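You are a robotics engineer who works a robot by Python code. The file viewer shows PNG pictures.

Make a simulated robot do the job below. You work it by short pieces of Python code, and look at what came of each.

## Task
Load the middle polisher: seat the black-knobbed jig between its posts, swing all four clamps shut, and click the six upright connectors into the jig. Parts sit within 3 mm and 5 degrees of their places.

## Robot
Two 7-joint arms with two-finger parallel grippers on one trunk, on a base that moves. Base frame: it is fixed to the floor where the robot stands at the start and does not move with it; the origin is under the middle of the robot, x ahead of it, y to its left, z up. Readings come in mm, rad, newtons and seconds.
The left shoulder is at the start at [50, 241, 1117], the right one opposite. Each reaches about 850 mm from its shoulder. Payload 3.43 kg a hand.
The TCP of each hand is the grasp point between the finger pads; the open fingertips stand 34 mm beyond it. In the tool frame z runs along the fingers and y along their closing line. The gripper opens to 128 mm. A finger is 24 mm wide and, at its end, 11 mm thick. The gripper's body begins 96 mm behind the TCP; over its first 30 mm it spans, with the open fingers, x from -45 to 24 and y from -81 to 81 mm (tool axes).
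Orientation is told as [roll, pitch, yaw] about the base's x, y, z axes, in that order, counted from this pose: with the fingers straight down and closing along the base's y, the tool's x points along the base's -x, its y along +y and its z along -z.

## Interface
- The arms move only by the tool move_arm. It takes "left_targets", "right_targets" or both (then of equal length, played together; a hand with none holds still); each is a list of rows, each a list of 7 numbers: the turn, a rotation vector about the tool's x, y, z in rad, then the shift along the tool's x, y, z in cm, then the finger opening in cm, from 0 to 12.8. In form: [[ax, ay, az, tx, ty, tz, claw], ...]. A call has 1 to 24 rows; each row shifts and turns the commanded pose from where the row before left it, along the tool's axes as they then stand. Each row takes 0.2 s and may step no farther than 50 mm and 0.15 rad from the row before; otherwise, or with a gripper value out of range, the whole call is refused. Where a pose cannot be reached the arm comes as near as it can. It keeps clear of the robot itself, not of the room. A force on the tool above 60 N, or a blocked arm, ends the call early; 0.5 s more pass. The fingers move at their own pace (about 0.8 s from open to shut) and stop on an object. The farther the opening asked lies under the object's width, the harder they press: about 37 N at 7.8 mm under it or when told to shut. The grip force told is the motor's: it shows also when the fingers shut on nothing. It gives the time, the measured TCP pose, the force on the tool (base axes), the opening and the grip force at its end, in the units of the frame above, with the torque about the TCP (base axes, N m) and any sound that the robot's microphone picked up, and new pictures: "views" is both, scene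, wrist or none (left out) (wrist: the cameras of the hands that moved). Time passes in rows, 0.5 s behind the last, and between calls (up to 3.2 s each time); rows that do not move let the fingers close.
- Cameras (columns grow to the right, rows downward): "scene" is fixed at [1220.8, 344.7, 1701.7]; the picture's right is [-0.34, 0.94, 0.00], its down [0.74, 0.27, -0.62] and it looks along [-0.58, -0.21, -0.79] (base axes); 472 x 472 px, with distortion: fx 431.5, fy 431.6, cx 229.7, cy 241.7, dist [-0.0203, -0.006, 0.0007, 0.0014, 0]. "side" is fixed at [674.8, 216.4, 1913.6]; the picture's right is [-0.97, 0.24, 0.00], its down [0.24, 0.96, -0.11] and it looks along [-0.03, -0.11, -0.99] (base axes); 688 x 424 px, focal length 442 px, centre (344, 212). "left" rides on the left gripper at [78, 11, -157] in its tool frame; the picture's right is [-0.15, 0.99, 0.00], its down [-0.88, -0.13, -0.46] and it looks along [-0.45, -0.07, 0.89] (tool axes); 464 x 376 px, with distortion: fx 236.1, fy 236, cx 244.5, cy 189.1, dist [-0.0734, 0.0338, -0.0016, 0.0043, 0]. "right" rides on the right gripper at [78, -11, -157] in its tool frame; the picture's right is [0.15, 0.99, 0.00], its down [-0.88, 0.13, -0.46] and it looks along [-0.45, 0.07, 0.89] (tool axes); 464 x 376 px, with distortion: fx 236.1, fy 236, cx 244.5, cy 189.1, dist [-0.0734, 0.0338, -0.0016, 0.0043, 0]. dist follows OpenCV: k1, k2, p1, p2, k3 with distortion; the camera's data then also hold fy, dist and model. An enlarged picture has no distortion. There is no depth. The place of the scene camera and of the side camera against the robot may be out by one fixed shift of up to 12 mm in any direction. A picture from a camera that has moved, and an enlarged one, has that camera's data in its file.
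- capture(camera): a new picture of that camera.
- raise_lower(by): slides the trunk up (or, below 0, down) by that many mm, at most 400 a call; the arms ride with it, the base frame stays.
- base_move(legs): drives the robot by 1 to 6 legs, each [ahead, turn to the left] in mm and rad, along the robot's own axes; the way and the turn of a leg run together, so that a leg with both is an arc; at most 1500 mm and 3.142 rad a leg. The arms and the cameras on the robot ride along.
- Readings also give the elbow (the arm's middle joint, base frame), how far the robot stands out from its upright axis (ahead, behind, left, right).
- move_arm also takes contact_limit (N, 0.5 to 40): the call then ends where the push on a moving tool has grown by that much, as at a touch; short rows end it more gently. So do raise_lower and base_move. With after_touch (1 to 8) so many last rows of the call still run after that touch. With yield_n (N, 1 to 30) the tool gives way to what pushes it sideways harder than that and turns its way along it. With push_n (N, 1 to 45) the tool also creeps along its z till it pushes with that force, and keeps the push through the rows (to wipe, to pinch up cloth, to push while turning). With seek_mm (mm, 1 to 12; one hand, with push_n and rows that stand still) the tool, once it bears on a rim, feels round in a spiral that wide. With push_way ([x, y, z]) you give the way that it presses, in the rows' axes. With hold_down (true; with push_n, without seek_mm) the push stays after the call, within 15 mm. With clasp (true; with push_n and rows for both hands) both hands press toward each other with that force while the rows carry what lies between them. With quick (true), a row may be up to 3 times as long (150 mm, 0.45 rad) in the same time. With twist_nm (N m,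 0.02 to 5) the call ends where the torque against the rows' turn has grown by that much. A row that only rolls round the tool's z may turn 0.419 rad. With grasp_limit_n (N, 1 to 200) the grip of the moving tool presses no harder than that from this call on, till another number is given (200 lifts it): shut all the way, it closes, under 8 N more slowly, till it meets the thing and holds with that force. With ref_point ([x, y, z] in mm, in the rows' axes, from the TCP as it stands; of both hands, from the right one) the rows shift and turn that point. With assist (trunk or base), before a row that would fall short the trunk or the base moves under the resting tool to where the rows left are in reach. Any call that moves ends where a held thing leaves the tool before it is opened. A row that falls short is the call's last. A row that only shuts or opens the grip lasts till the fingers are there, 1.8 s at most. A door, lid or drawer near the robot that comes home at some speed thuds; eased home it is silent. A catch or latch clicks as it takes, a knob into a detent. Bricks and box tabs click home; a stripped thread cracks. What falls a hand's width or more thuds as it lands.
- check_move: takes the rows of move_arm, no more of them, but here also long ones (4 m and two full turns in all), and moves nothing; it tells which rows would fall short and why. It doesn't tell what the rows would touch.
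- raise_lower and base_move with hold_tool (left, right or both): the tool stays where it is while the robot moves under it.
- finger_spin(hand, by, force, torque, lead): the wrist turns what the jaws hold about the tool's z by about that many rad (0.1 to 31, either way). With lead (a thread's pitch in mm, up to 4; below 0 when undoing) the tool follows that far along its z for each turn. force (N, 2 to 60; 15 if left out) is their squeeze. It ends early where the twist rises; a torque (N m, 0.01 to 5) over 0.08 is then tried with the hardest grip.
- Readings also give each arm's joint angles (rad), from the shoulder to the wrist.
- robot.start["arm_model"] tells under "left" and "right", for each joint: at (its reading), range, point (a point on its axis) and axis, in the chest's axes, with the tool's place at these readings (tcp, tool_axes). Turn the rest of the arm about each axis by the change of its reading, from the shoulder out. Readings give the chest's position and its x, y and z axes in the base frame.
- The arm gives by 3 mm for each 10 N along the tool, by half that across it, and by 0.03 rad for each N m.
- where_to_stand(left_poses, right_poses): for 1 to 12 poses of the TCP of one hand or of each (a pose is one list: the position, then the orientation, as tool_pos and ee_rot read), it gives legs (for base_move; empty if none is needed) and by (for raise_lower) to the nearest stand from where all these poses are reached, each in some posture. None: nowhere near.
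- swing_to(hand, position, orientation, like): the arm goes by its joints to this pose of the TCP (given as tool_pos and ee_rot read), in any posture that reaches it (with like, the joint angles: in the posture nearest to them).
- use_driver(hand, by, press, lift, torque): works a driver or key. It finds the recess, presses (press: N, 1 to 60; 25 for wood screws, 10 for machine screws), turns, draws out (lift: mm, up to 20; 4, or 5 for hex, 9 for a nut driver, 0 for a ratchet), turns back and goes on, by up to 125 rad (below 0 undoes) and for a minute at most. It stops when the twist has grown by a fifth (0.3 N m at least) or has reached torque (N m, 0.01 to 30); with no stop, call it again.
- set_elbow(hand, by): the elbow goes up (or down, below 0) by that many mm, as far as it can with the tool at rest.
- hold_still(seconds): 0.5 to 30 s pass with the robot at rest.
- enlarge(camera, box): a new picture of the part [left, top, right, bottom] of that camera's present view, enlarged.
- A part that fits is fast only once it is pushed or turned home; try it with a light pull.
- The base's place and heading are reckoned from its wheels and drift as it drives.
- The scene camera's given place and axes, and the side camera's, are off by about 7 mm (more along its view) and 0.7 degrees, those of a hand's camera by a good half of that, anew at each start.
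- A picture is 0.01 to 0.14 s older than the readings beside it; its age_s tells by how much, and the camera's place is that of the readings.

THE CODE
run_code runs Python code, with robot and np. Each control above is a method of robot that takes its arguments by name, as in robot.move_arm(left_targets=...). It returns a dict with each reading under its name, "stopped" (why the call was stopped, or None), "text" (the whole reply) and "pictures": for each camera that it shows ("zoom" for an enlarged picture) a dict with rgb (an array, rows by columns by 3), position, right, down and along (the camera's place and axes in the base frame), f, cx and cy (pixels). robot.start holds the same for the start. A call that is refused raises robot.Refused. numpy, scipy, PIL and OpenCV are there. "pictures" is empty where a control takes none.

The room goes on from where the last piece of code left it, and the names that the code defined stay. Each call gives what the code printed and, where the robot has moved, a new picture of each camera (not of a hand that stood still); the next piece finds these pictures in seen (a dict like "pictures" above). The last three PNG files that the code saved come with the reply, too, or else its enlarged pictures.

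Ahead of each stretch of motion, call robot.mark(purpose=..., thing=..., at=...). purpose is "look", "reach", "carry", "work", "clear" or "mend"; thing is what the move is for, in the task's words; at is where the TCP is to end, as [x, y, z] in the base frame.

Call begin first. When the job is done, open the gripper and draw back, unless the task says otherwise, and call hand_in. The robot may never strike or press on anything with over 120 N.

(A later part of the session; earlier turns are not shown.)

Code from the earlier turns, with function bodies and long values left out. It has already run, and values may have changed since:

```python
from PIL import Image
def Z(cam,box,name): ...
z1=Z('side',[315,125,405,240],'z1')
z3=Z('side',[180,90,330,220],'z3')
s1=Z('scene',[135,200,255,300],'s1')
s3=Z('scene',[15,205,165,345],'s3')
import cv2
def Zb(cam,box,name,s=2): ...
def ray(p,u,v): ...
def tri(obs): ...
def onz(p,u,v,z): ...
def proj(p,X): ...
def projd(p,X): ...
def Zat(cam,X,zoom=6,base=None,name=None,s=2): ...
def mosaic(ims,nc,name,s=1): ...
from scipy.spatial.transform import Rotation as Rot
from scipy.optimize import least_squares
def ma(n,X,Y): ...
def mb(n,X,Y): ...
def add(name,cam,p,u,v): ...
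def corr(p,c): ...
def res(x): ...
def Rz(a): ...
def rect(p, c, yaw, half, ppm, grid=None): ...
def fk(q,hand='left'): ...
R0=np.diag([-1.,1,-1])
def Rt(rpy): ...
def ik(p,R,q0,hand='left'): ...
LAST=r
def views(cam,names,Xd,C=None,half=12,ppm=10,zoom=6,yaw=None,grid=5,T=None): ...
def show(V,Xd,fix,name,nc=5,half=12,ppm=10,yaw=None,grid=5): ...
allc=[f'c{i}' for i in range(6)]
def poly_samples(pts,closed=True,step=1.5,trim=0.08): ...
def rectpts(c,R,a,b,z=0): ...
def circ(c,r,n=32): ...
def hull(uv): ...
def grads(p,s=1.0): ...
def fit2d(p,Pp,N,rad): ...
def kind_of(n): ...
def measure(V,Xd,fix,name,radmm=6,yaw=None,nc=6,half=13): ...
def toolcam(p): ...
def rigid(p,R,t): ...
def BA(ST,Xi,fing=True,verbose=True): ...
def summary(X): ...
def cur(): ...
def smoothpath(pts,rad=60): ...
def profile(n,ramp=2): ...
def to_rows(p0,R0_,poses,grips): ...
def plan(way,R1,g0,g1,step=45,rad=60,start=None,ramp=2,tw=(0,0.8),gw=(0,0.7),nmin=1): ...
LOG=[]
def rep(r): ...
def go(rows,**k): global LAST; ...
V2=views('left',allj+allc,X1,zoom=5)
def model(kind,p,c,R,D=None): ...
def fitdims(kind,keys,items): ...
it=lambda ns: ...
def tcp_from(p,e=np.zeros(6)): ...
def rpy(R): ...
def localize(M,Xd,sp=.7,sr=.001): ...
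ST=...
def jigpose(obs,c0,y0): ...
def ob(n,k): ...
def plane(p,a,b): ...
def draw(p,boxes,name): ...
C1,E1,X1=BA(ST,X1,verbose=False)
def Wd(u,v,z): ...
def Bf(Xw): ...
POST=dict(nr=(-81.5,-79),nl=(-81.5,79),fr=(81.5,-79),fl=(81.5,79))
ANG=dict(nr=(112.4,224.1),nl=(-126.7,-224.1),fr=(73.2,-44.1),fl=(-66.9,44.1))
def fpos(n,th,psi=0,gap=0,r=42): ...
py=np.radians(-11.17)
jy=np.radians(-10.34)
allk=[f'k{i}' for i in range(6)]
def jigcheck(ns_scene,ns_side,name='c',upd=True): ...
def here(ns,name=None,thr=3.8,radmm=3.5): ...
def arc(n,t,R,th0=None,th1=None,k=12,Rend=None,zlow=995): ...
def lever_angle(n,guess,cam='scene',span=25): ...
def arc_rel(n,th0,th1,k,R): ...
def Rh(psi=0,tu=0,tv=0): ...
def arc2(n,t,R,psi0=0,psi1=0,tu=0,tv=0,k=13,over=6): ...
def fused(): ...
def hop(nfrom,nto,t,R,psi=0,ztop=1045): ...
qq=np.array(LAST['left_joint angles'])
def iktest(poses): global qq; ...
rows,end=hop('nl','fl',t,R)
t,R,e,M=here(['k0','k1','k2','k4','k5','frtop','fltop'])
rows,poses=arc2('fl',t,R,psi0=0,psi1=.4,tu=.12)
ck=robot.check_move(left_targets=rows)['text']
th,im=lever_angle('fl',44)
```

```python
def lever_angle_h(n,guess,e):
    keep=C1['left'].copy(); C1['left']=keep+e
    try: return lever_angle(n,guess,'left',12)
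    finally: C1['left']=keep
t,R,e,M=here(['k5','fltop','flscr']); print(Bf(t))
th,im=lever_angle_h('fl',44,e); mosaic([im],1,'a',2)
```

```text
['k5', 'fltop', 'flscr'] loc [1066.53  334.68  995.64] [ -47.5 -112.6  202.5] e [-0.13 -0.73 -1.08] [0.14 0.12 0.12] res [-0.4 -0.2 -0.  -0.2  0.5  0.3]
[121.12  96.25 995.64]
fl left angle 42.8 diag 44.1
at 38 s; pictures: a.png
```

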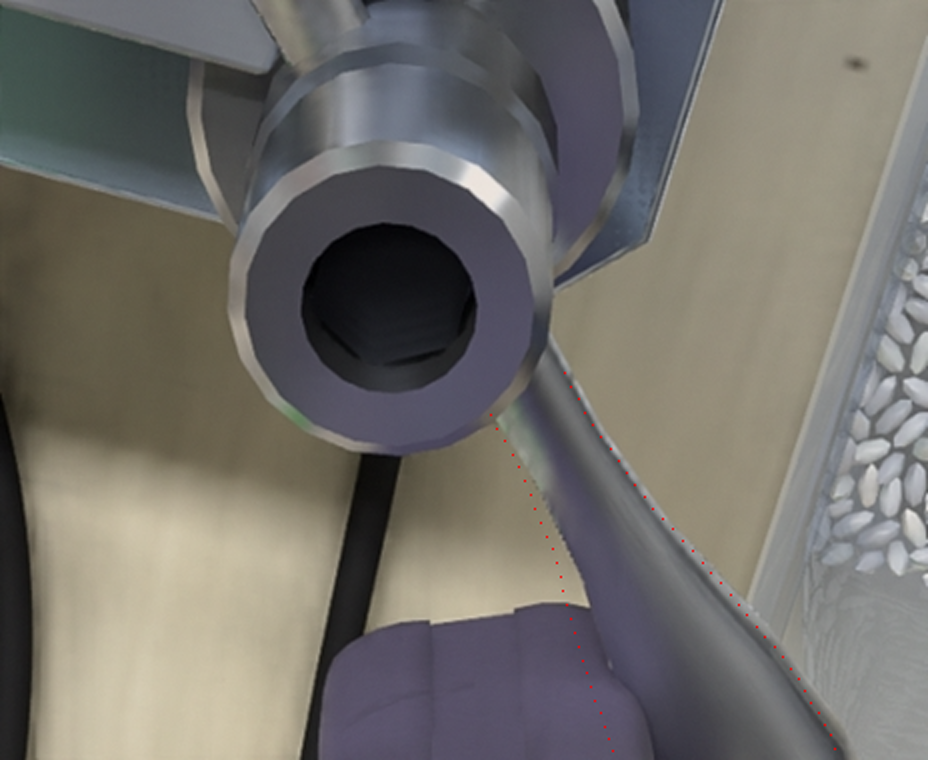

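```python
hw=[2.5,2.5,3.0,4.6,6.2,6.8,5.6,3]
t0=t+Rz(py)@[-.4,.6,0]
rows,end=hop('fl','fr',t0,R,psi=0.15,ztop=1042)
ck=robot.check_move(left_targets=rows)['text']; print(len(rows),ck); assert 'every row' in ck
robot.mark(purpose='reach',thing='far-right clamp',at=end.tolist())
go(rows,views='none')
t,R,e,M=here(['k1','k2','k4','k5','frtop','fltop']); print(Bf(t),Bf(end))
assert np.linalg.norm((t-end)[:2])<3.5 and 1001<t[2]<1004.2 and np.linalg.norm(LAST['left_contact_force'])<3
ST.append(('left',M,0))
rows,poses=arc2('fr',t,R,psi0=.15,psi1=.15,tu=.15,tv=-.1,over=5.5)
ck=robot.check_move(left_targets=rows)['text']; print(ck); assert 'every row' in ck
robot.mark(purpose='work',thing='far-right clamp',at=poses[-4][0].tolist())
go(rows,contact_limit=7,views='wrist')
t,R,e,M=here(['k2','k5','frtop','fltop']); print(Bf(t))
th,im=lever_angle_h('fr',-44,e); mosaic([im],1,'a',2)
```

```text
8 every row is in reach
t 39.4 stop None pos [993.6, 220.4, 1002.4] rot [0.002, 0.005, -0.041] F [0.5, 0.1, -0.5] M [0.01, 0.0, 0.02] w 0.0 28.7
   q [1.686, 1.18, -1.665, 1.232, -1.534, 1.6, -2.407] elbow [766.3, 415.3, 1228.2] chest [282.4, 148.6, 1214.9]
   >> left joints allow a turn about the tool's z of: [0.524, -5.411]
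['k1', 'k2', 'k4', 'k5', 'frtop', 'fltop'] loc [ 992.88  220.91 1002.05] [  2.6   1.7 -39.3] e [ 0.18 -0.37 -1.32] [0.05 0.24 1.36] res [ 0.  -0.1 -0.1 -0.4 -0.1  0.1 -0.2 -0.1  0.  -0.4  0.4  0.8]
[  70.9   -29.64 1002.05] [  70.81  -31.9  1003.3 ]
every row is in reach
t 44.5 stop None pos [1033.2, 147.8, 992.7] rot [-0.119, -0.131, -0.037] F [2.7, 2.5, 0.2] M [0.06, -0.08, -0.01] w 0.0 28.9
   q [1.623, 1.056, -1.618, 1.134, -1.553, 1.403, -2.384] elbow [779.8, 380.7, 1224.2] chest [282.7, 148.9, 1214.9]
   >> left joints allow a turn about the tool's z of: [0.524, -5.411]
['k2', 'frtop'] loc [1031.26  148.65  995.3 ] [-118.2 -135.2  -36.7] e [ 0.03 -0.41 -0.52] [ 0.14  0.16 -0.5 ] res [-0.3 -0.4  0.3  0.4]
[122.56 -93.09 995.3 ]
fr left angle -44.2 diag -44.1
at 45 s; pictures: scene, left, side, a.png
```

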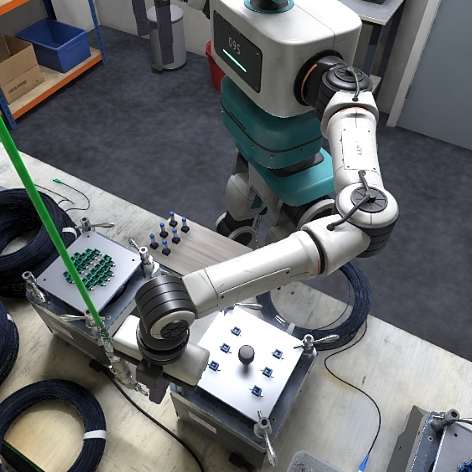

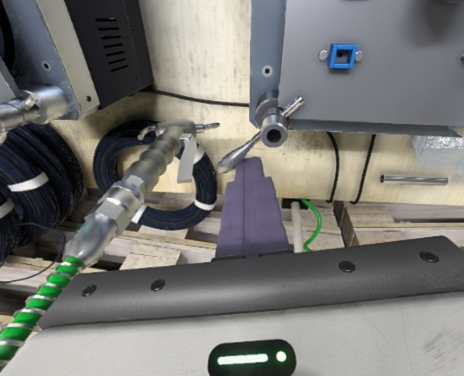

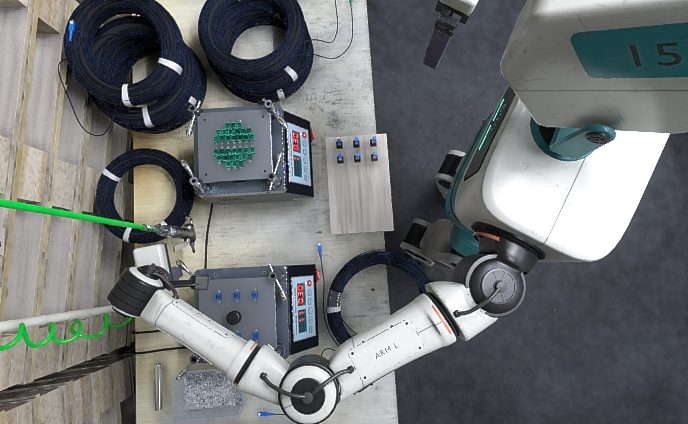

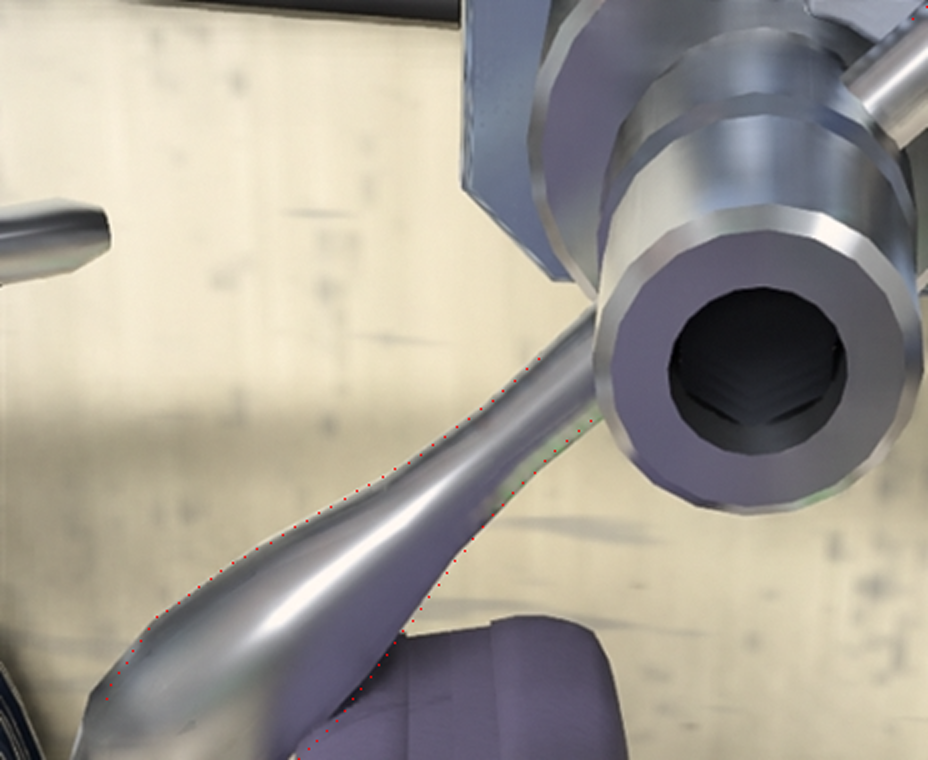

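```python
def hop(nfrom,nto,t,start,psi=0,ztop=1045):
    a0,a1=ANG[nfrom]; a=np.radians(a1); nn=np.sign(a1-a0)*np.array([-np.sin(a),np.cos(a),0]); b=-Rz(py)@nn
    s0=fpos(nto,ANG[nto][0],psi,gap=4); end=Wd(*s0,1003.5)
    return plan([t+4*b+[0,0,5],np.r_[(t+6*b)[:2],ztop],Wd(*s0,ztop),end],Rh(psi),0,0,step=38,start=start,rad=[3,28,28],ramp=2,tw=(.2,.8)),end
rows,end=hop('fr','nr',t,(poses[-1][0],R))
ck=robot.check_move(left_targets=rows)['text']; print(len(rows),ck); assert 'every row' in ck
robot.mark(purpose='reach',thing='near-right clamp',at=end.tolist())
go(rows,views='none')
t,R,e,M=here(['k0','k3','k4','nrtop','nltop']); print(Bf(t),Bf(end))
assert np.linalg.norm((t-end)[:2])<3.5 and 1001<t[2]<1004.4 and np.linalg.norm(LAST['left_contact_force'])<3
rows,poses=arc2('nr',t,R,over=5)
ck=robot.check_move(left_targets=rows)['text']; print(ck); assert 'every row' in ck
robot.mark(purpose='work',thing='near-right clamp',at=poses[-4][0].tolist())
go(rows,contact_limit=7,views='wrist')
ims=[lever_angle(n,ANG[n][1],span=15)[1] for n in POST]; mosaic(ims,2,'a',1.3)
jp=jigcheck(allk,['k1','k2','k4','k5'],'b')
```

```text
10 every row is in reach
t 47.0 stop None pos [850.4, 246.7, 1003.3] rot [-0.003, -0.001, -0.194] F [-0.2, -0.9, -0.2] M [-0.03, 0.02, -0.01] w 0.0 28.7
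   q [1.724, 1.548, -1.649, 1.951, -1.538, 1.635, -2.21] elbow [705.2, 509.5, 1216.7] chest [282.4, 148.6, 1214.8]
   >> left joints allow a turn about the tool's z of: [0.698, -5.236]
['k3', 'k4', 'nrtop', 'nltop'] loc [ 849.91  247.89 1003.6 ] [  -3.4    0.7 -195. ] e [ 0.19  0.53 -0.42] [ 0.14 -0.05  0.76] res [-0.1 -0.1 -0.3 -0.2 -0.1 -0.1  0.4  0.5]
[ -74.59  -30.86 1003.6 ] [ -75.75  -31.2  1003.5 ]
every row is in reach
t 52.2 stop None pos [785.8, 194.7, 995.5] rot [0.003, 0.001, -0.192] F [-0.7, 6.8, 1.4] M [0.11, 0.03, 0.09] w 0.0 28.8
   q [1.676, 1.45, -1.627, 2.15, -1.534, 1.606, -1.909] elbow [726.0, 488.9, 1221.0] chest [281.0, 149.4, 1215.3]
   >> left joints allow a turn about the tool's z of: [1.047, -4.887]
nr scene angle 224.5 diag 224.1
nl scene angle -224.3 diag -224.1
fr scene angle -45.7 diag -44.1
fl scene angle 45.1 diag 44.1
jig [928.68 264.46 975.66] [ -0.05  -0.   -11.19] res [ 0.  -0.2  0.1  0.2 -0.   0.   0.   0.1 -0.3 -0.3 -0.3  0.   0.1  0.2
 -0.1  0.1  0.3  0.  -0.   0.2 -0.  -0. ]
jig in polisher frame [ -0.52   0.65 975.66] -0.02
at 52 s; pictures: scene, left, side, a.png, b.png
```

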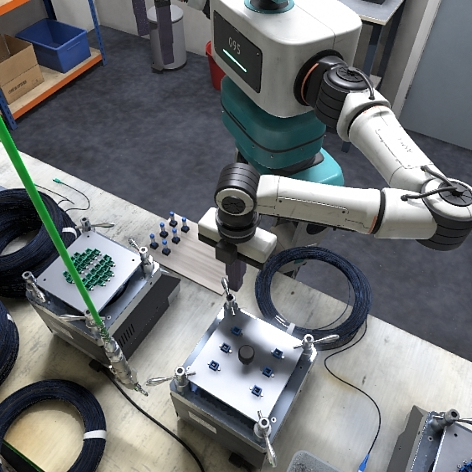

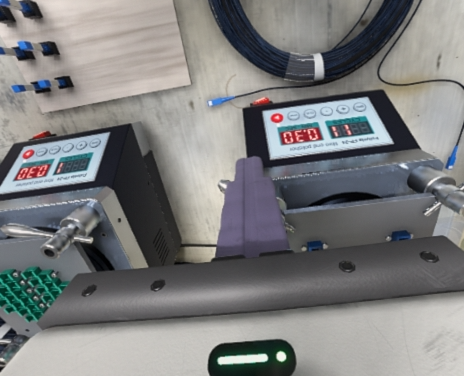

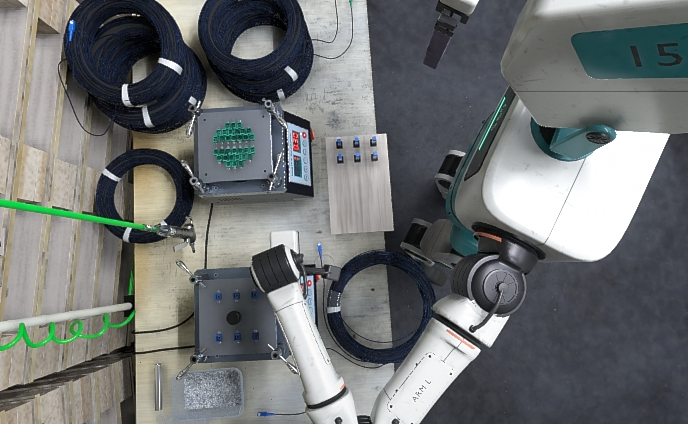

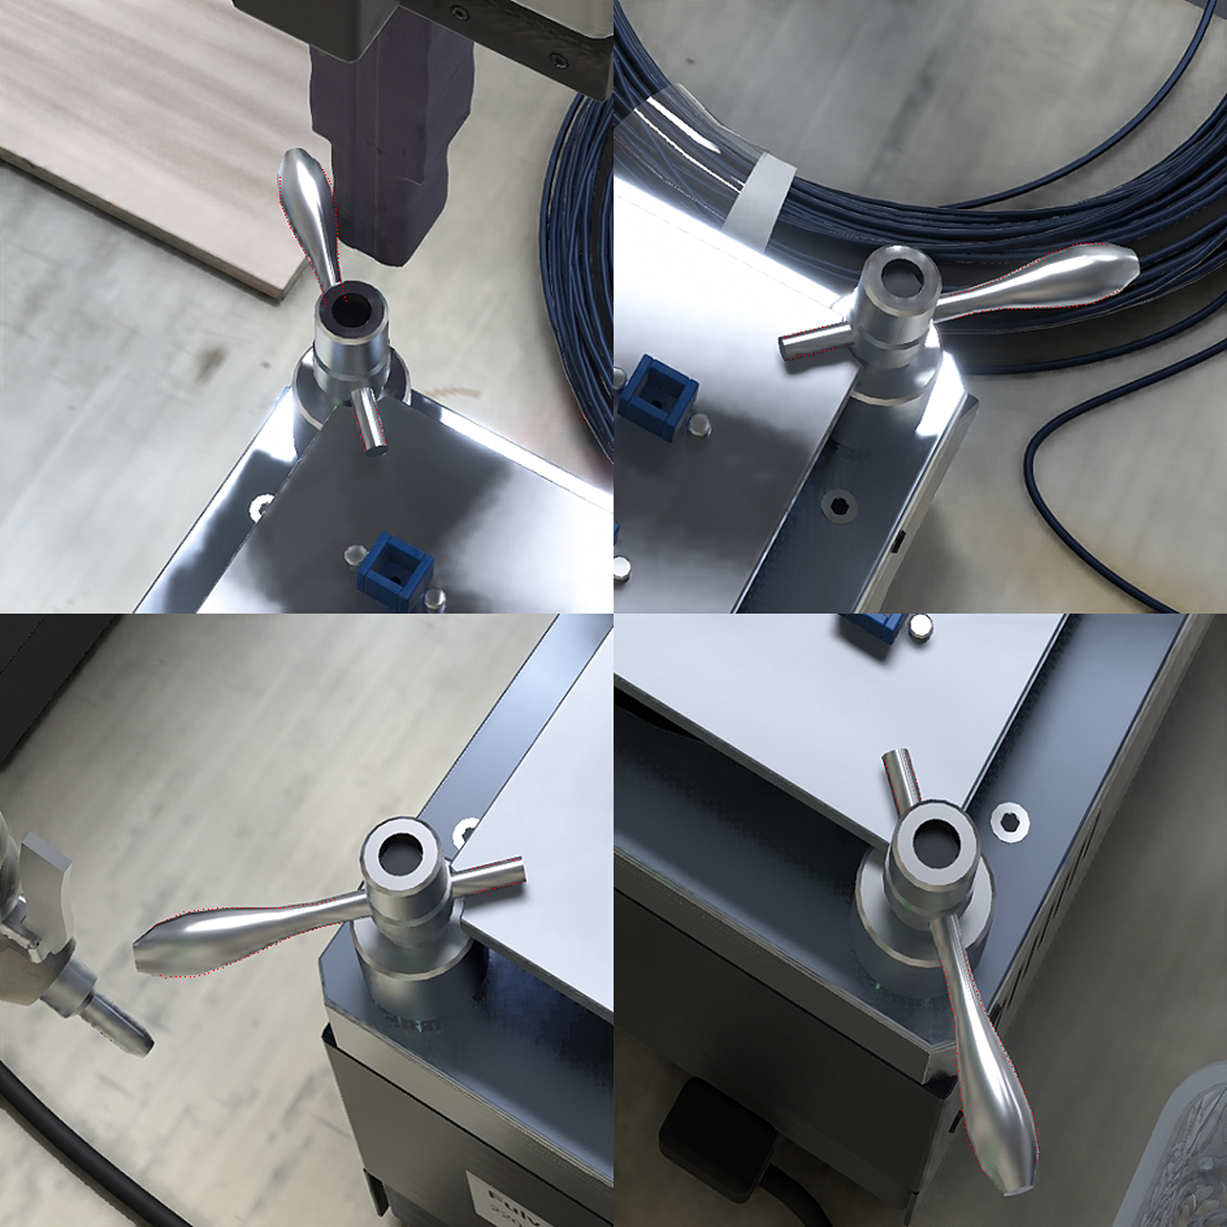

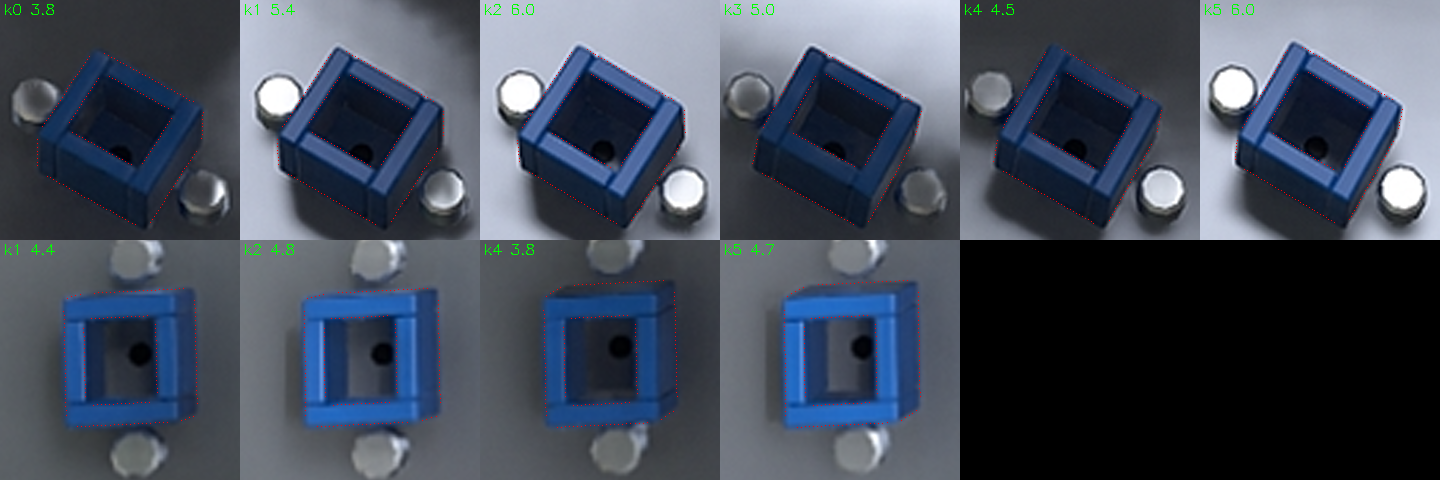

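```python
def boxdraw(im,q,c,Rc,a,b,z0,z1_,s=2,col=(255,0,0)):
    cs=np.array([[x,y,z] for x in(-a/2,a/2) for y in(-b/2,b/2) for z in(z0,z1_)])@Rc.T+c; uv=(s*proj(q,cs)*16-8).astype(int)
    for i in range(8):
        for k in(1,2,4):
            if not i&k: cv2.line(im,tuple(map(int,uv[i])),tuple(map(int,uv[i|k])),col,1,cv2.LINE_AA,4)
def face(q,c,ex,ez,hx,z0,z1_,ppm=12,grid=5):
    gx,gz=np.meshgrid((np.arange(int(2*hx*ppm))+.5)/ppm-hx,z0-(np.arange(int((z0-z1_)*ppm))+.5)/ppm)
    uv=(proj(q,c+gx[...,None]*ex+gz[...,None]*ez)-.5).astype(np.float32); im=cv2.remap(q['rgb'],uv[...,0],uv[...,1],cv2.INTER_CUBIC); ov=im.copy()
    if grid:
        for k in np.arange(-(hx//grid)*grid,hx+.01,grid): cv2.line(ov,(int((k+hx)*ppm),0),(int((k+hx)*ppm),im.shape[0]),(255,0,0) if k==0 else (255,255,0),1)
        for k in np.arange((z0//grid)*grid,z1_,-grid):
            cv2.line(ov,(0,int((z0-k)*ppm)),(im.shape[1],int((z0-k)*ppm)),(255,0,0) if k==0 else (255,255,0),1); cv2.putText(im,str(int(k)),(0,int((z0-k)*ppm)-2),0,.4,(0,255,0),1)
    return cv2.addWeighted(im,.65,ov,.35,0)
ims=[];Rj=Rz(jy)
for n in('c5','c3'):
    q=corr(Zat('scene',X1[n]-[0,0,25],10),C1['scene'])
    ims.append(face(q,X1[n]+Rj@[3.7,0,0],Rj[:,1],Rj[:,2],10,3,-55)); ims.append(face(q,X1[n]+Rj@[0,4.4,0],-Rj[:,0],Rj[:,2],10,3,-55))
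ims.append(face(q,X1[n]+Rj@[8.2,0,0],Rj[:,1],Rj[:,2],10,3,-55))
q=corr(corr(V2['c4'],E1[6]),C1['left']); ims.append(face(q,X1['c4']+Rj@[-3.7,0,0],Rj[:,1],Rj[:,2],10,3,-55))
mosaic(ims,6,'a')
Mc,_=measure(views('side',allc,X1),X1,lambda p:corr(p,C1['side']),None,2)
for n in allc: print(n,X1[n],onz(corr(Mc[n][0],C1['side']),*Mc[n][1],X1[n][2])-X1[n])
```

```text
c0 [536.04 -76.24 808.16] [-0.16 -0.14  0.  ]
c1 [580.31 -84.38 808.15] [-0.1  -0.06  0.  ]
c2 [624.55 -92.43 808.17] [ 0.08 -0.06  0.  ]
c3 [543.2  -36.97 808.16] [-0.27 -0.07  0.  ]
c4 [587.47 -45.   808.15] [-0.22 -0.08  0.  ]
c5 [631.7  -53.1  808.16] [ 0.05 -0.06  0.  ]
at 52 s; pictures: a.png
```

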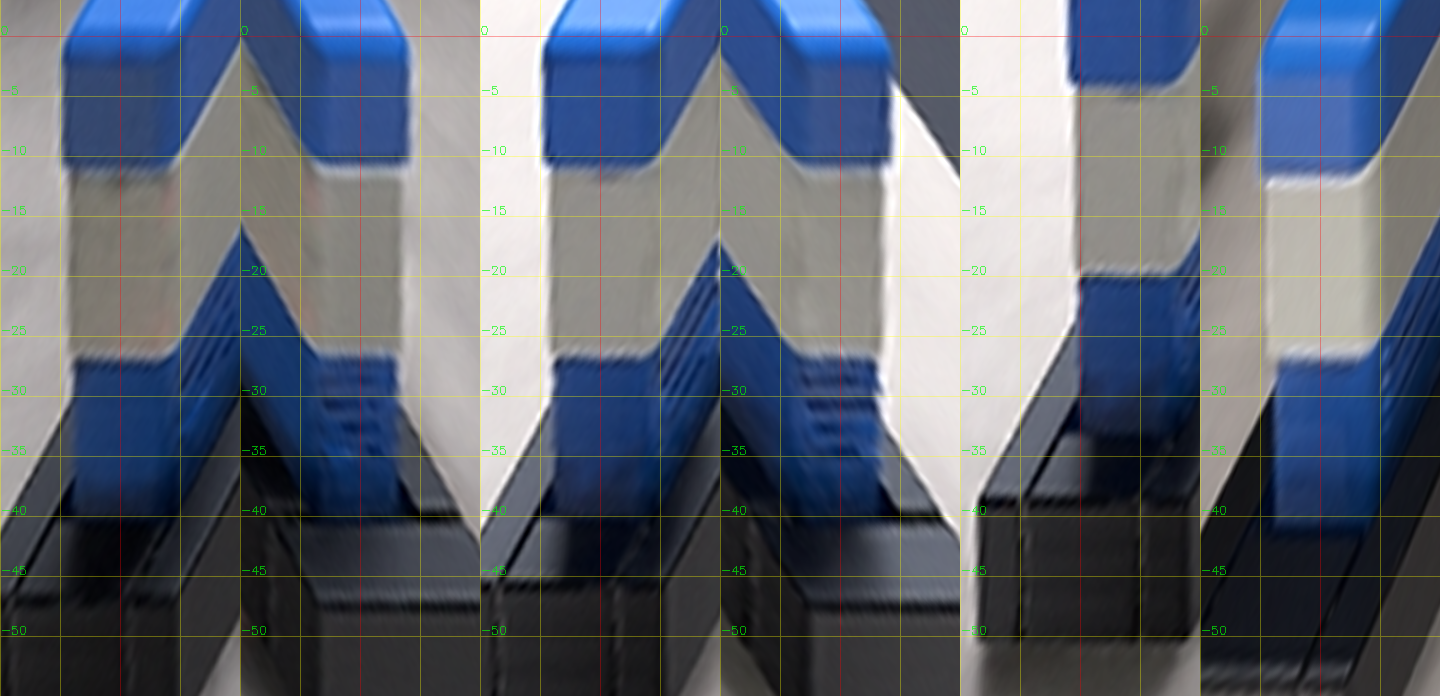

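```python
q1=corr(z3,C1['side']);q2=corr(s3,C1['scene'])
for nm,A,B in[('post nl',(398,281),(405,157)),('tip nl',(428,204),(363,124)),('post nr',(388,45),(219,62)),('tip nr',(445,124),(313,77))]:
    Xg,er=tri([(q1,*A),(q2,*B)]); print(nm,Bf(Xg),np.round(er,1))
Xg,er=tri([(corr(z1,C1['side']),173,265),(corr(s1,C1['scene']),180,352)]); print('panel corner',Bf(Xg),er)
for n in allc: print(n,Bf(X1[n]))
t,R=fused(); tc=poses[-1][0]
c=X1['c5']; hov=c+[0,0,42]
rows=plan([Wd(-140,-86,997),Wd(-185,-88,997),c+[0,0,90],hov],Rt([0,0,jy]),0,22,step=44,start=(np.r_[tc[:2],t[2]],R),rad=[8,30,40],gw=(.2,.7))
ck=robot.check_move(left_targets=rows)['text']; print(len(rows),ck); assert 'every row' in ck
robot.mark(purpose='reach',thing='first connector',at=(c+[0,0,10]).tolist())
go(rows,views='wrist')
t,R,e,M=here(allc,'a'); print(t-hov)
```

```text
post nl [ -85.58 -286.35  993.39] [0.3 0.3]
tip nl [-103.74 -341.2   972.08] [0.7 0.7]
post nr [ -83.77 -444.01  994.26] [0.2 0.2]
tip nr [-116.92 -394.75  975.08] [0. 0.]
panel corner [-158.5  -267.19  802.22] [0.2783098686774687, 0.2783098686775118]
c0 [-319.71 -409.65  808.16]
c1 [-274.7  -409.07  808.15]
c2 [-229.75 -408.39  808.17]
c3 [-320.3  -369.74  808.16]
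c4 [-275.31 -369.05  808.15]
c5 [-230.35 -368.42  808.16]
11 every row is in reach
t 54.9 stop None pos [629.7, -53.3, 850.7] rot [-0.006, 0.001, -0.184] F [0.7, -0.5, -0.6] M [0.02, -0.02, 0.03] w 20.3 0.0
   q [1.415, 0.468, -1.806, 1.843, -1.794, 1.311, -1.183] elbow [771.8, 202.6, 1166.4] chest [282.4, 148.9, 1215.1]
   >> left joints allow a turn about the tool's z of: [1.745, -4.538]
['c0', 'c1', 'c2', 'c3', 'c4', 'c5'] loc [629.76 -52.79 851.14] [  -4.3    2.1 -183.1] e [-0.77 -0.23  0.61] [ 0.04  0.09 -0.5 ] res [ 1.   1.2 -0.1  0.2 -0.5 -0.4 -2.6 -1.9  1.3  0.4 -0.2 -0.1]
[-1.94  0.31  0.98]
at 55 s; pictures: scene, left, side, a.png
```

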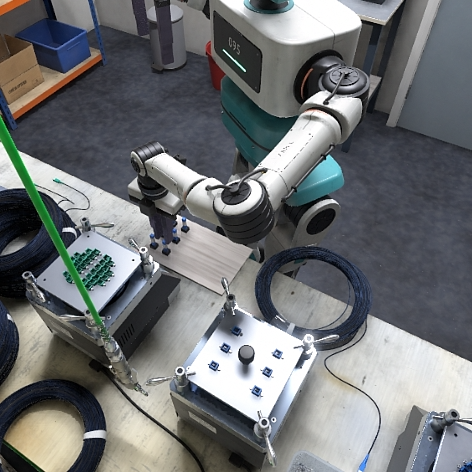

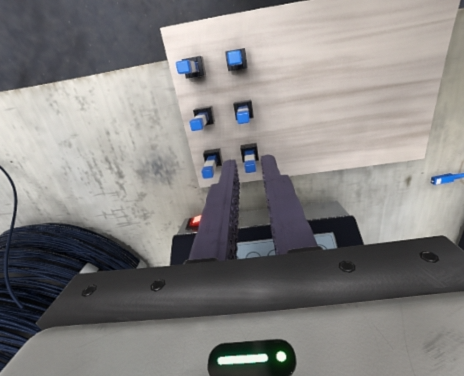

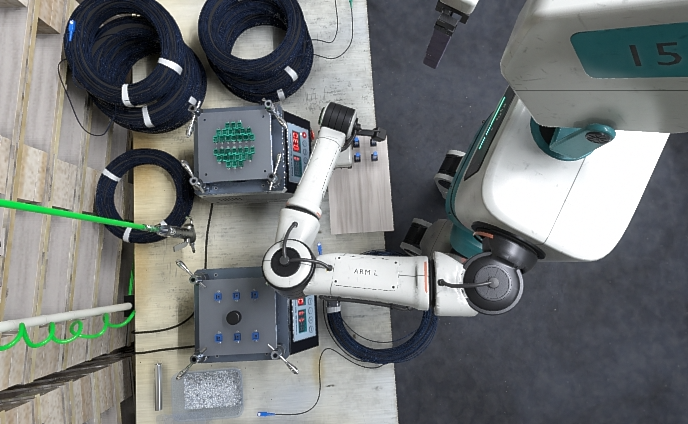

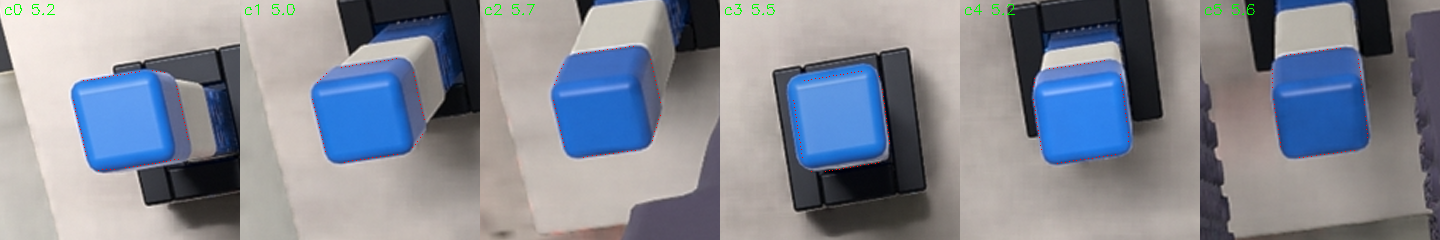

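```python
def grasp(n,t,R):
    c=X1[n]; g=LOG[-1][0][-1][6]*10; Rg=Rt([0,0,jy])
    rows=to_rows(t,R,[(c+[0,0,dz],Rg) for dz in(33,19,11.5,10)],[g]*4)+[[0,0,0,0,0,0,0]]
    go(rows,views='none')
grasp('c5',t,R)
t,R,e,M=here(['c0','c1','c3','c4']); inh=R.T@(X1['c5']-t); print('in hand',inh)
def heldview(name=None):
    p=Zb('left',[210,125,287,187],name); return p,corr(toolcam(p),C1['left'])
p,q=heldview()
im=cv2.resize(p['rgb'],None,fx=2,fy=2,interpolation=cv2.INTER_CUBIC)
boxdraw(im,q,inh,R0,8.6,9.6,0,-10.5); boxdraw(im,q,inh,R0,7.2,8.4,-26.5,-50)
Image.fromarray(im).save('a.png')
```

```text
t 56.6 stop None pos [633.5, -52.2, 816.8] rot [-0.001, -0.005, -0.186] F [0.3, 0.0, 0.0] M [-0.06, 0.01, 0.0] w 8.9 37.1
   q [1.36, 0.447, -1.843, 1.787, -1.854, 1.267, -1.192] elbow [768.0, 196.8, 1149.1] chest [282.4, 148.9, 1215.1]
   >> left joints allow a turn about the tool's z of: [1.745, -4.712]
['c0', 'c1', 'c3', 'c4'] loc [632.21 -52.95 818.38] [  -1.5   -4.9 -185.8] e [0.68 0.75 0.52] [-0.28 -0.05  0.32] res [-0.4  1.4 -1.1 -0.5  6.7  0.  -0.2 -0.6]
in hand [ 0.53 -0.22 10.22]
at 57 s; pictures: scene, left, side, a.png
```

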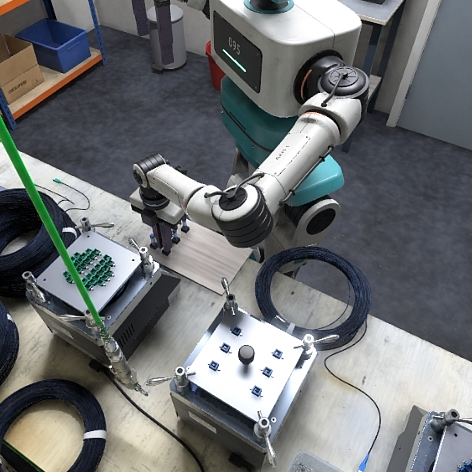

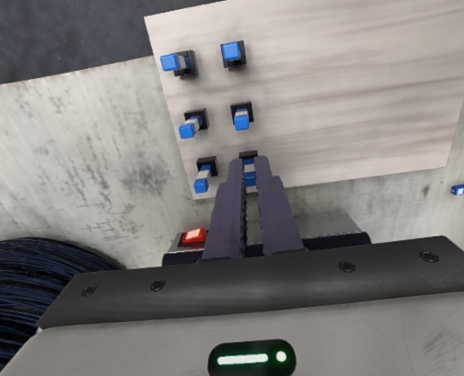

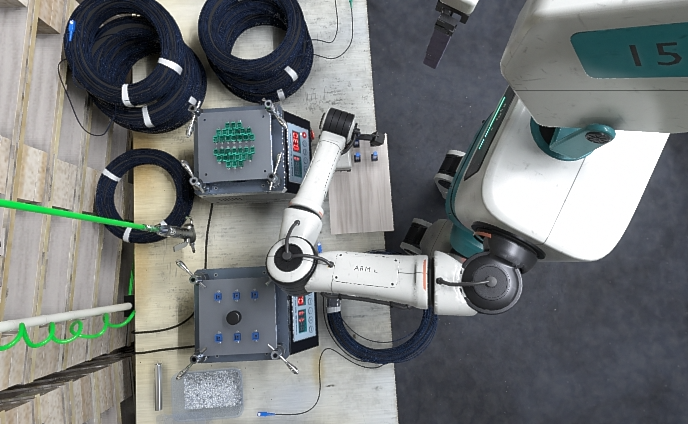

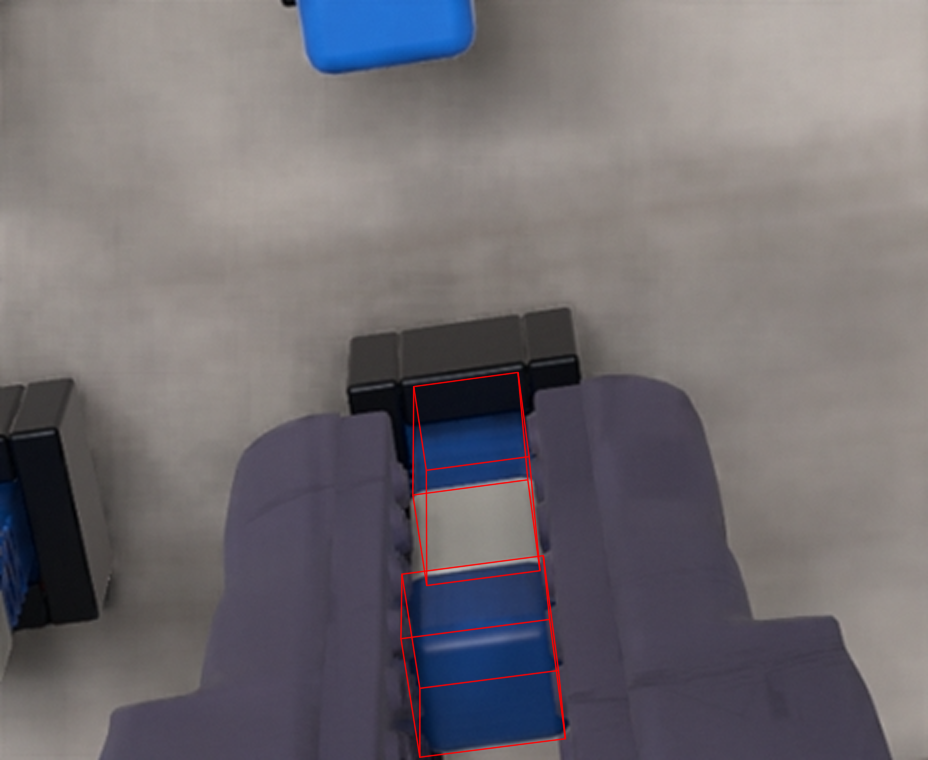

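```python
ORD=['first','second','third','fourth','fifth','sixth']
def carry(k,t,R,inh,i,ztop=1092,zh=1045):
    Rk=Rt([0,0,jp[5]]); xy=(X1[k]-Rk@[inh[0],0,0])[:2]
    rows=plan([t+[0,0,85],Wd(-175,-200,ztop),np.r_[xy,ztop],np.r_[xy,zh]],Rk,0,0,step=46,start=(t,R),rad=[35,90,40],ramp=3,tw=(.15,.8))
    ck=robot.check_move(left_targets=rows)['text']; print(len(rows),ck); assert 'every row' in ck
    robot.mark(purpose='carry',thing=ORD[i]+' connector',at=[float(xy[0]),float(xy[1]),1035.])
    go(rows,views='none')
carry('k5',t,R,inh,0,ztop=1085)
t,R,e,M=here(['k0','k1','k2','k3','k4','frtop','fltop','nltop'],'b'); ST.append(('left',M,0))
print('socket in tool',R.T@(X1['k5']-t))
p,q=heldview('a')
Zat('scene',X1['k5']+[0,0,15],8,name='c')
```

```text
18 every row is in reach
t 60.7 stop None pos [973.6, 299.6, 1044.9] rot [0.0, 0.001, -0.196] F [-0.1, 0.7, -0.2] M [0.03, 0.0, 0.01] w 8.8 37.3
   q [1.724, 1.389, -1.541, 1.361, -1.583, 1.754, -2.644] elbow [733.8, 472.4, 1227.1] chest [282.4, 148.8, 1215.1]
   >> left joints allow a turn about the tool's z of: [0.349, -5.585]
['k0', 'k1', 'k2', 'k3', 'k4', 'frtop', 'fltop', 'nltop'] loc [ 973.67  299.77 1045.93] [   3.3    0.6 -195.9] e [-0.04 -0.65 -0.34] [ 0.31 -0.11  0.04] res [ 0.   0.1 -0.2 -0.2 -0.3 -0.3 -0.   0.3 -0.1 -0.1  0.  -0.1  0.5 -0.1
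  0.1  0. ]
socket in tool [-0.75 -1.6  70.26]
at 61 s; pictures: scene, left, side, b.png, a.png, c.png
```

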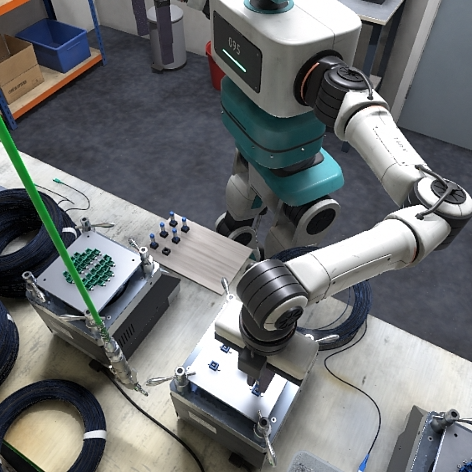

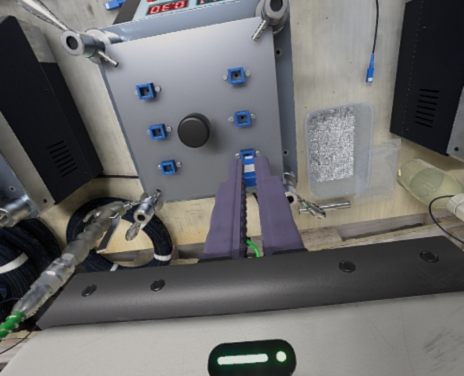

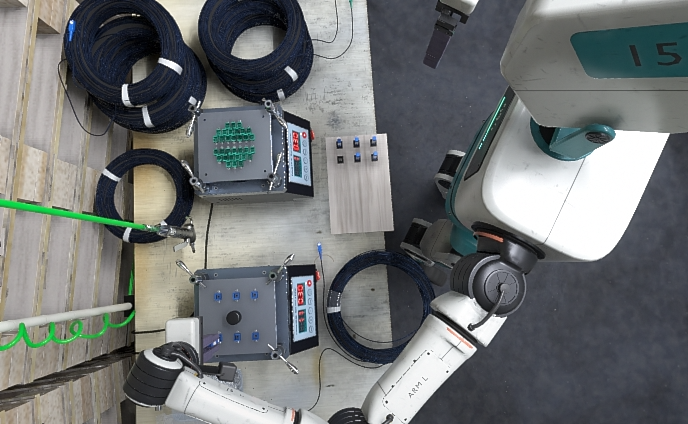

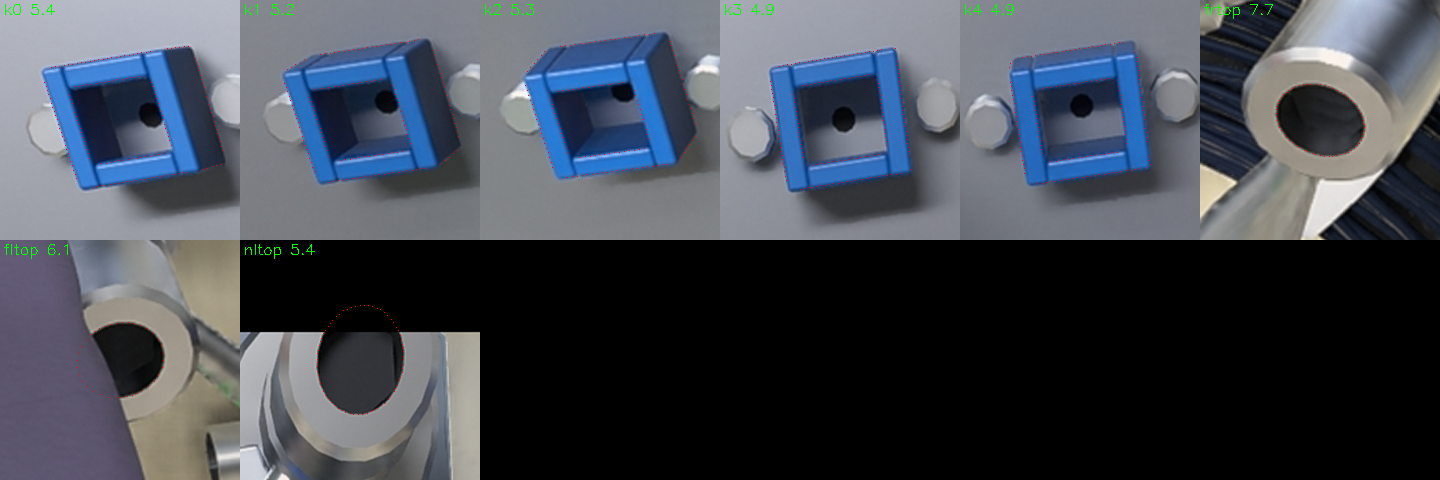

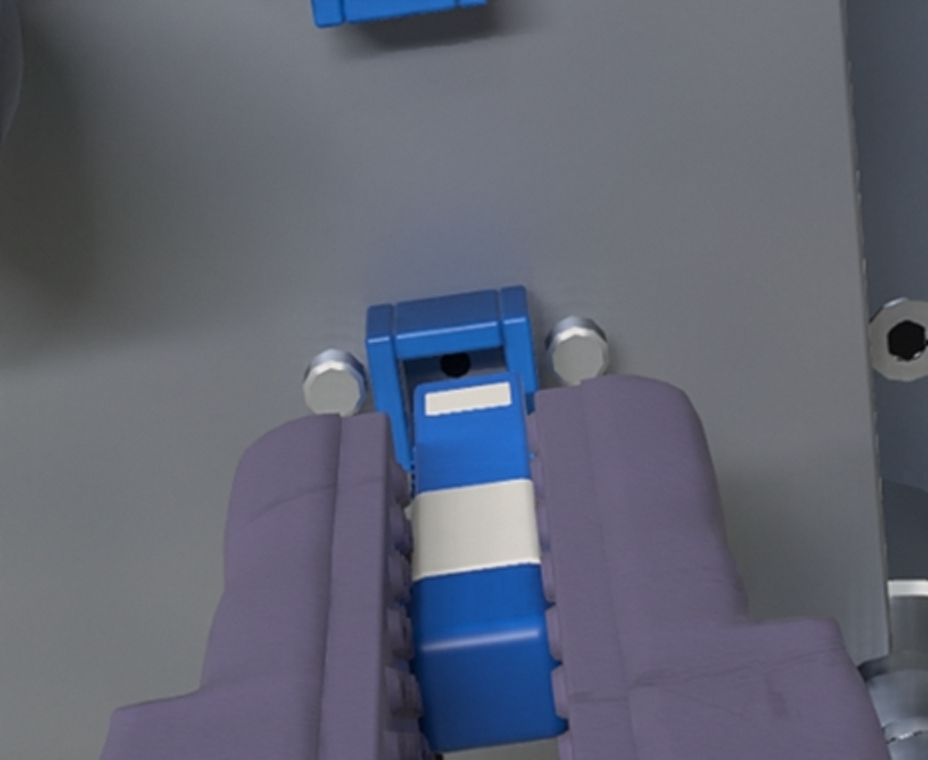

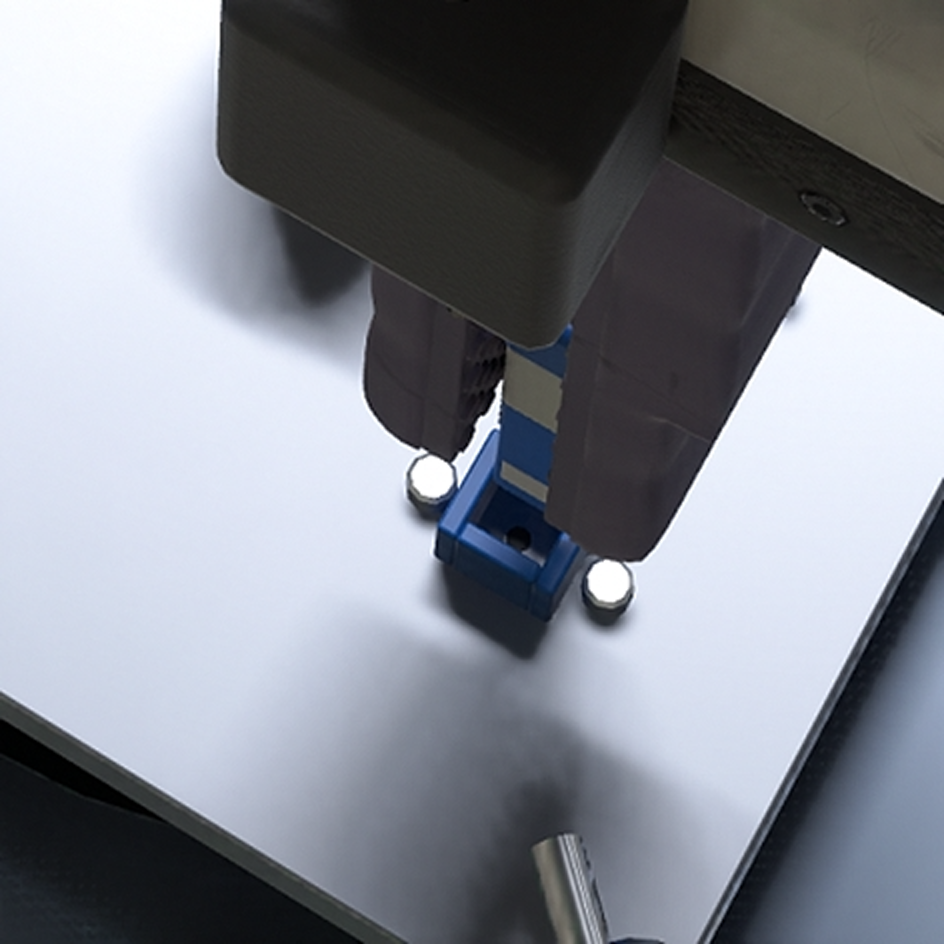

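```python
sc_=corr(Zat('scene',X1['k5']+[0,0,15],8),C1['scene'])
def totool(q,t,R): return rigid(q,R.T,-R.T@t)
qs=totool(sc_,t,R)
def f(x):
    xc,yc,za,zb,w=x; r=[]
    for (sy,z),uv in zip([(-1,zb),(1,zb),(1,za),(-1,za)],[(424.5,394),(510,382.5),(511.5,405.5),(426,416.5)]): r+=list(2*proj(q,[xc+3.6,yc+sy*w/2,z])-uv)
    for (sy,z),uv in zip([(-1,za),(-1,zb)],[(501,461.5),(501,478)]): r+=list(2*proj(qs,[xc-3.6,yc+sy*w/2,z])-uv)
    return r
s=least_squares(f,[0,0,54,58,7]); print(s.x,s.fun)
ims=[]
c=np.array([s.x[0],s.x[1],10.2])
ims.append(face(q,c+[3.6,0,0],R0[:,1],R0[:,2],10,3,-55)); ims.append(face(q,c+[4.3,0,0],R0[:,1],R0[:,2],10,3,-55)); ims.append(face(qs,c+[-3.6,0,0],R0[:,1],R0[:,2],10,3,-55))
qd=totool(corr(Zat('side',X1['k5']+[0,0,25],10),C1['side']),t,R); ims.append(face(qd,c+[3.6,0,0],R0[:,1],R0[:,2],10,3,-55))
mosaic(ims,4,'a')
Image.fromarray(qd['rgb']).save('b.png')
```

```text
[ 0.54 -0.14 52.85 57.98  6.81] [ 0.04  0.38 -0.18  0.35  0.15 -0.52 -1.41  0.2   1.99 -0.13 -0.26  0.85]
at 61 s; pictures: a.png, b.png
```

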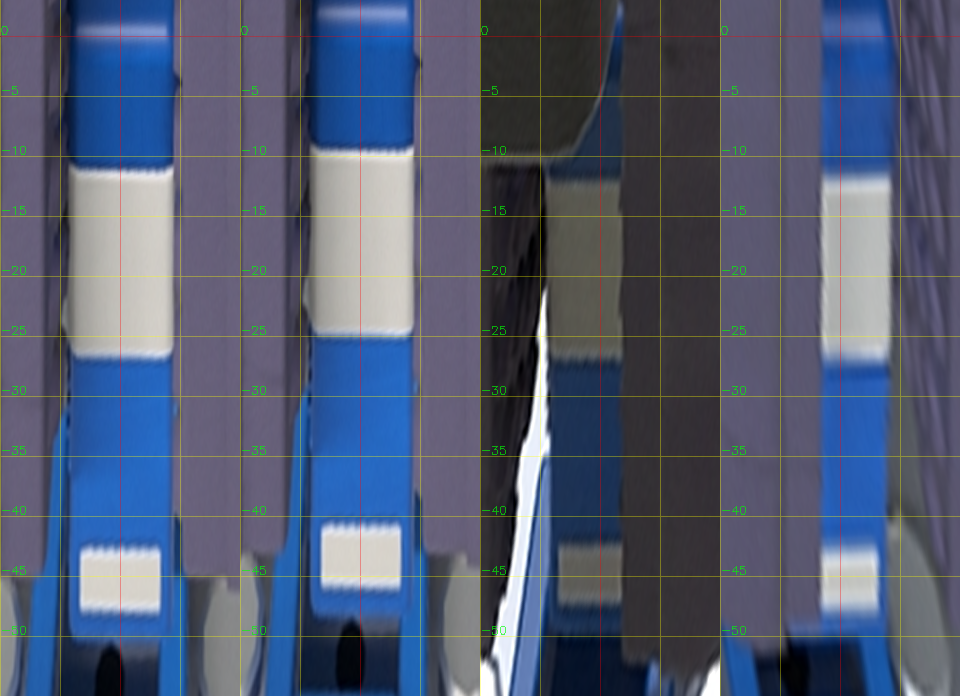

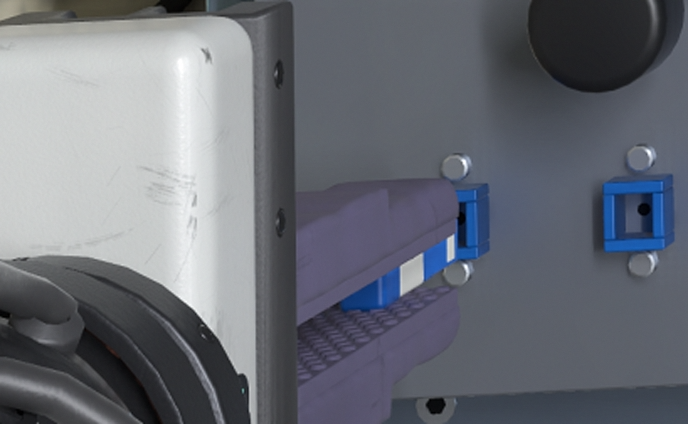

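```python
def label_in_hand(ztop,show=None):
    p,q=heldview(); c=np.array([3.6+.5,0,ztop]); ppm=12
    im=face(q,c,R0[:,1],R0[:,2],10,3,-57,ppm,None).astype(float); w=im[...,0]/(im[...,2]+1)
    prof=w[:,100:140].mean(1); z=3-(np.arange(len(prof))+.5)/ppm; th=(prof[(z<-14)&(z>-22)].mean()+prof[(z<-31)&(z>-37)].mean())/2
    m=prof>th; ed=[z[i]+(z[i+1]-z[i])*(th-prof[i])/(prof[i+1]-prof[i]) for i in np.nonzero(m[1:]!=m[:-1])[0] if z[i]<-6][:4]
    ys=[]
    for zc in((ed[0]+ed[1])/2,(ed[2]+ed[3])/2):
        row=w[abs(z-zc)<1.5].mean(0); mm=row>th; a=b=120
        while a>1 and mm[a-1]: a-=1
        while b<238 and mm[b+1]: b+=1
        ys.append(((a+b+1)/2/ppm-10,(b+1-a)/ppm))
    slope=lambda zz:(q['position'][0]-4.1)/(ztop-zz-q['position'][2])
    xb=.5-((ed[2]+ed[3])/2+45.25)*slope(-45); xt=.5-((ed[0]+ed[1])/2+18.9)*slope(-19)
    print('edges',np.round(ed,2),'x at band',round(xt,2),'x at label',round(xb,2),'y',np.round(ys[1],2))
    if show: Image.fromarray(cv2.resize(p['rgb'],None,fx=1.5,fy=1.5)).save(show+'.png')
    return np.array([xb,ys[1][0],ztop+50])
tip=label_in_hand(inh[2]); print(tip)
def off(k,t,R,tip):
    d=Rz(-jp[5])@(t+R@tip-X1[k]); print('tip - socket (u,v,z)',d,'rot err',(1000*(rpy(R)-[0,0,jp[5]])).round(1)); return d
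off('k5',t,R,tip)
Rk=Rt([0,0,jp[5]])
def tippose(k,dz,tip,Rr): return (X1[k]+[0,0,dz]-Rr@tip,Rr)
go(to_rows(t,R,[tippose('k5',6,tip,R),tippose('k5',2.5,tip,R)],[0,0]),views='none')
t,R,e,M=here(['k0','k1','k2','k3','k4','frtop']); off('k5',t,R,tip); heldview('a');
```

```text
edges [-11.19 -26.9  -42.81 -48.17] x at band 0.56 x at label 0.58 y [-0.12  6.75]
[ 0.58 -0.12 60.22]
tip - socket (u,v,z) [-1.33  1.44 10.05] rot err [ 3.3  0.6 -0.6]
t 61.4 stop None pos [974.9, 296.8, 1037.1] rot [0.0, 0.001, -0.196] F [-0.7, -0.6, -0.3] M [0.01, 0.02, 0.0] w 8.8 37.1
   q [1.707, 1.384, -1.546, 1.36, -1.581, 1.731, -2.641] elbow [734.8, 468.2, 1225.3] chest [282.4, 148.9, 1215.1]
   >> left joints allow a turn about the tool's z of: [0.349, -5.585]
['k0', 'k1', 'k2', 'k3', 'k4', 'frtop'] loc [ 974.82  297.   1037.67] [   1.1   -0.1 -195.7] e [-0.5  -0.47 -1.46] [ 0.34 -0.36 -0.08] res [-0.1 -0.  -0.2 -0.1 -0.2 -0.   0.1 -0.1  0.2  0.1  0.2  0.1]
tip - socket (u,v,z) [ 0.37 -1.18  1.8 ] rot err [ 1.1 -0.1 -0.5]
at 61 s; pictures: scene, left, side, a.png
```

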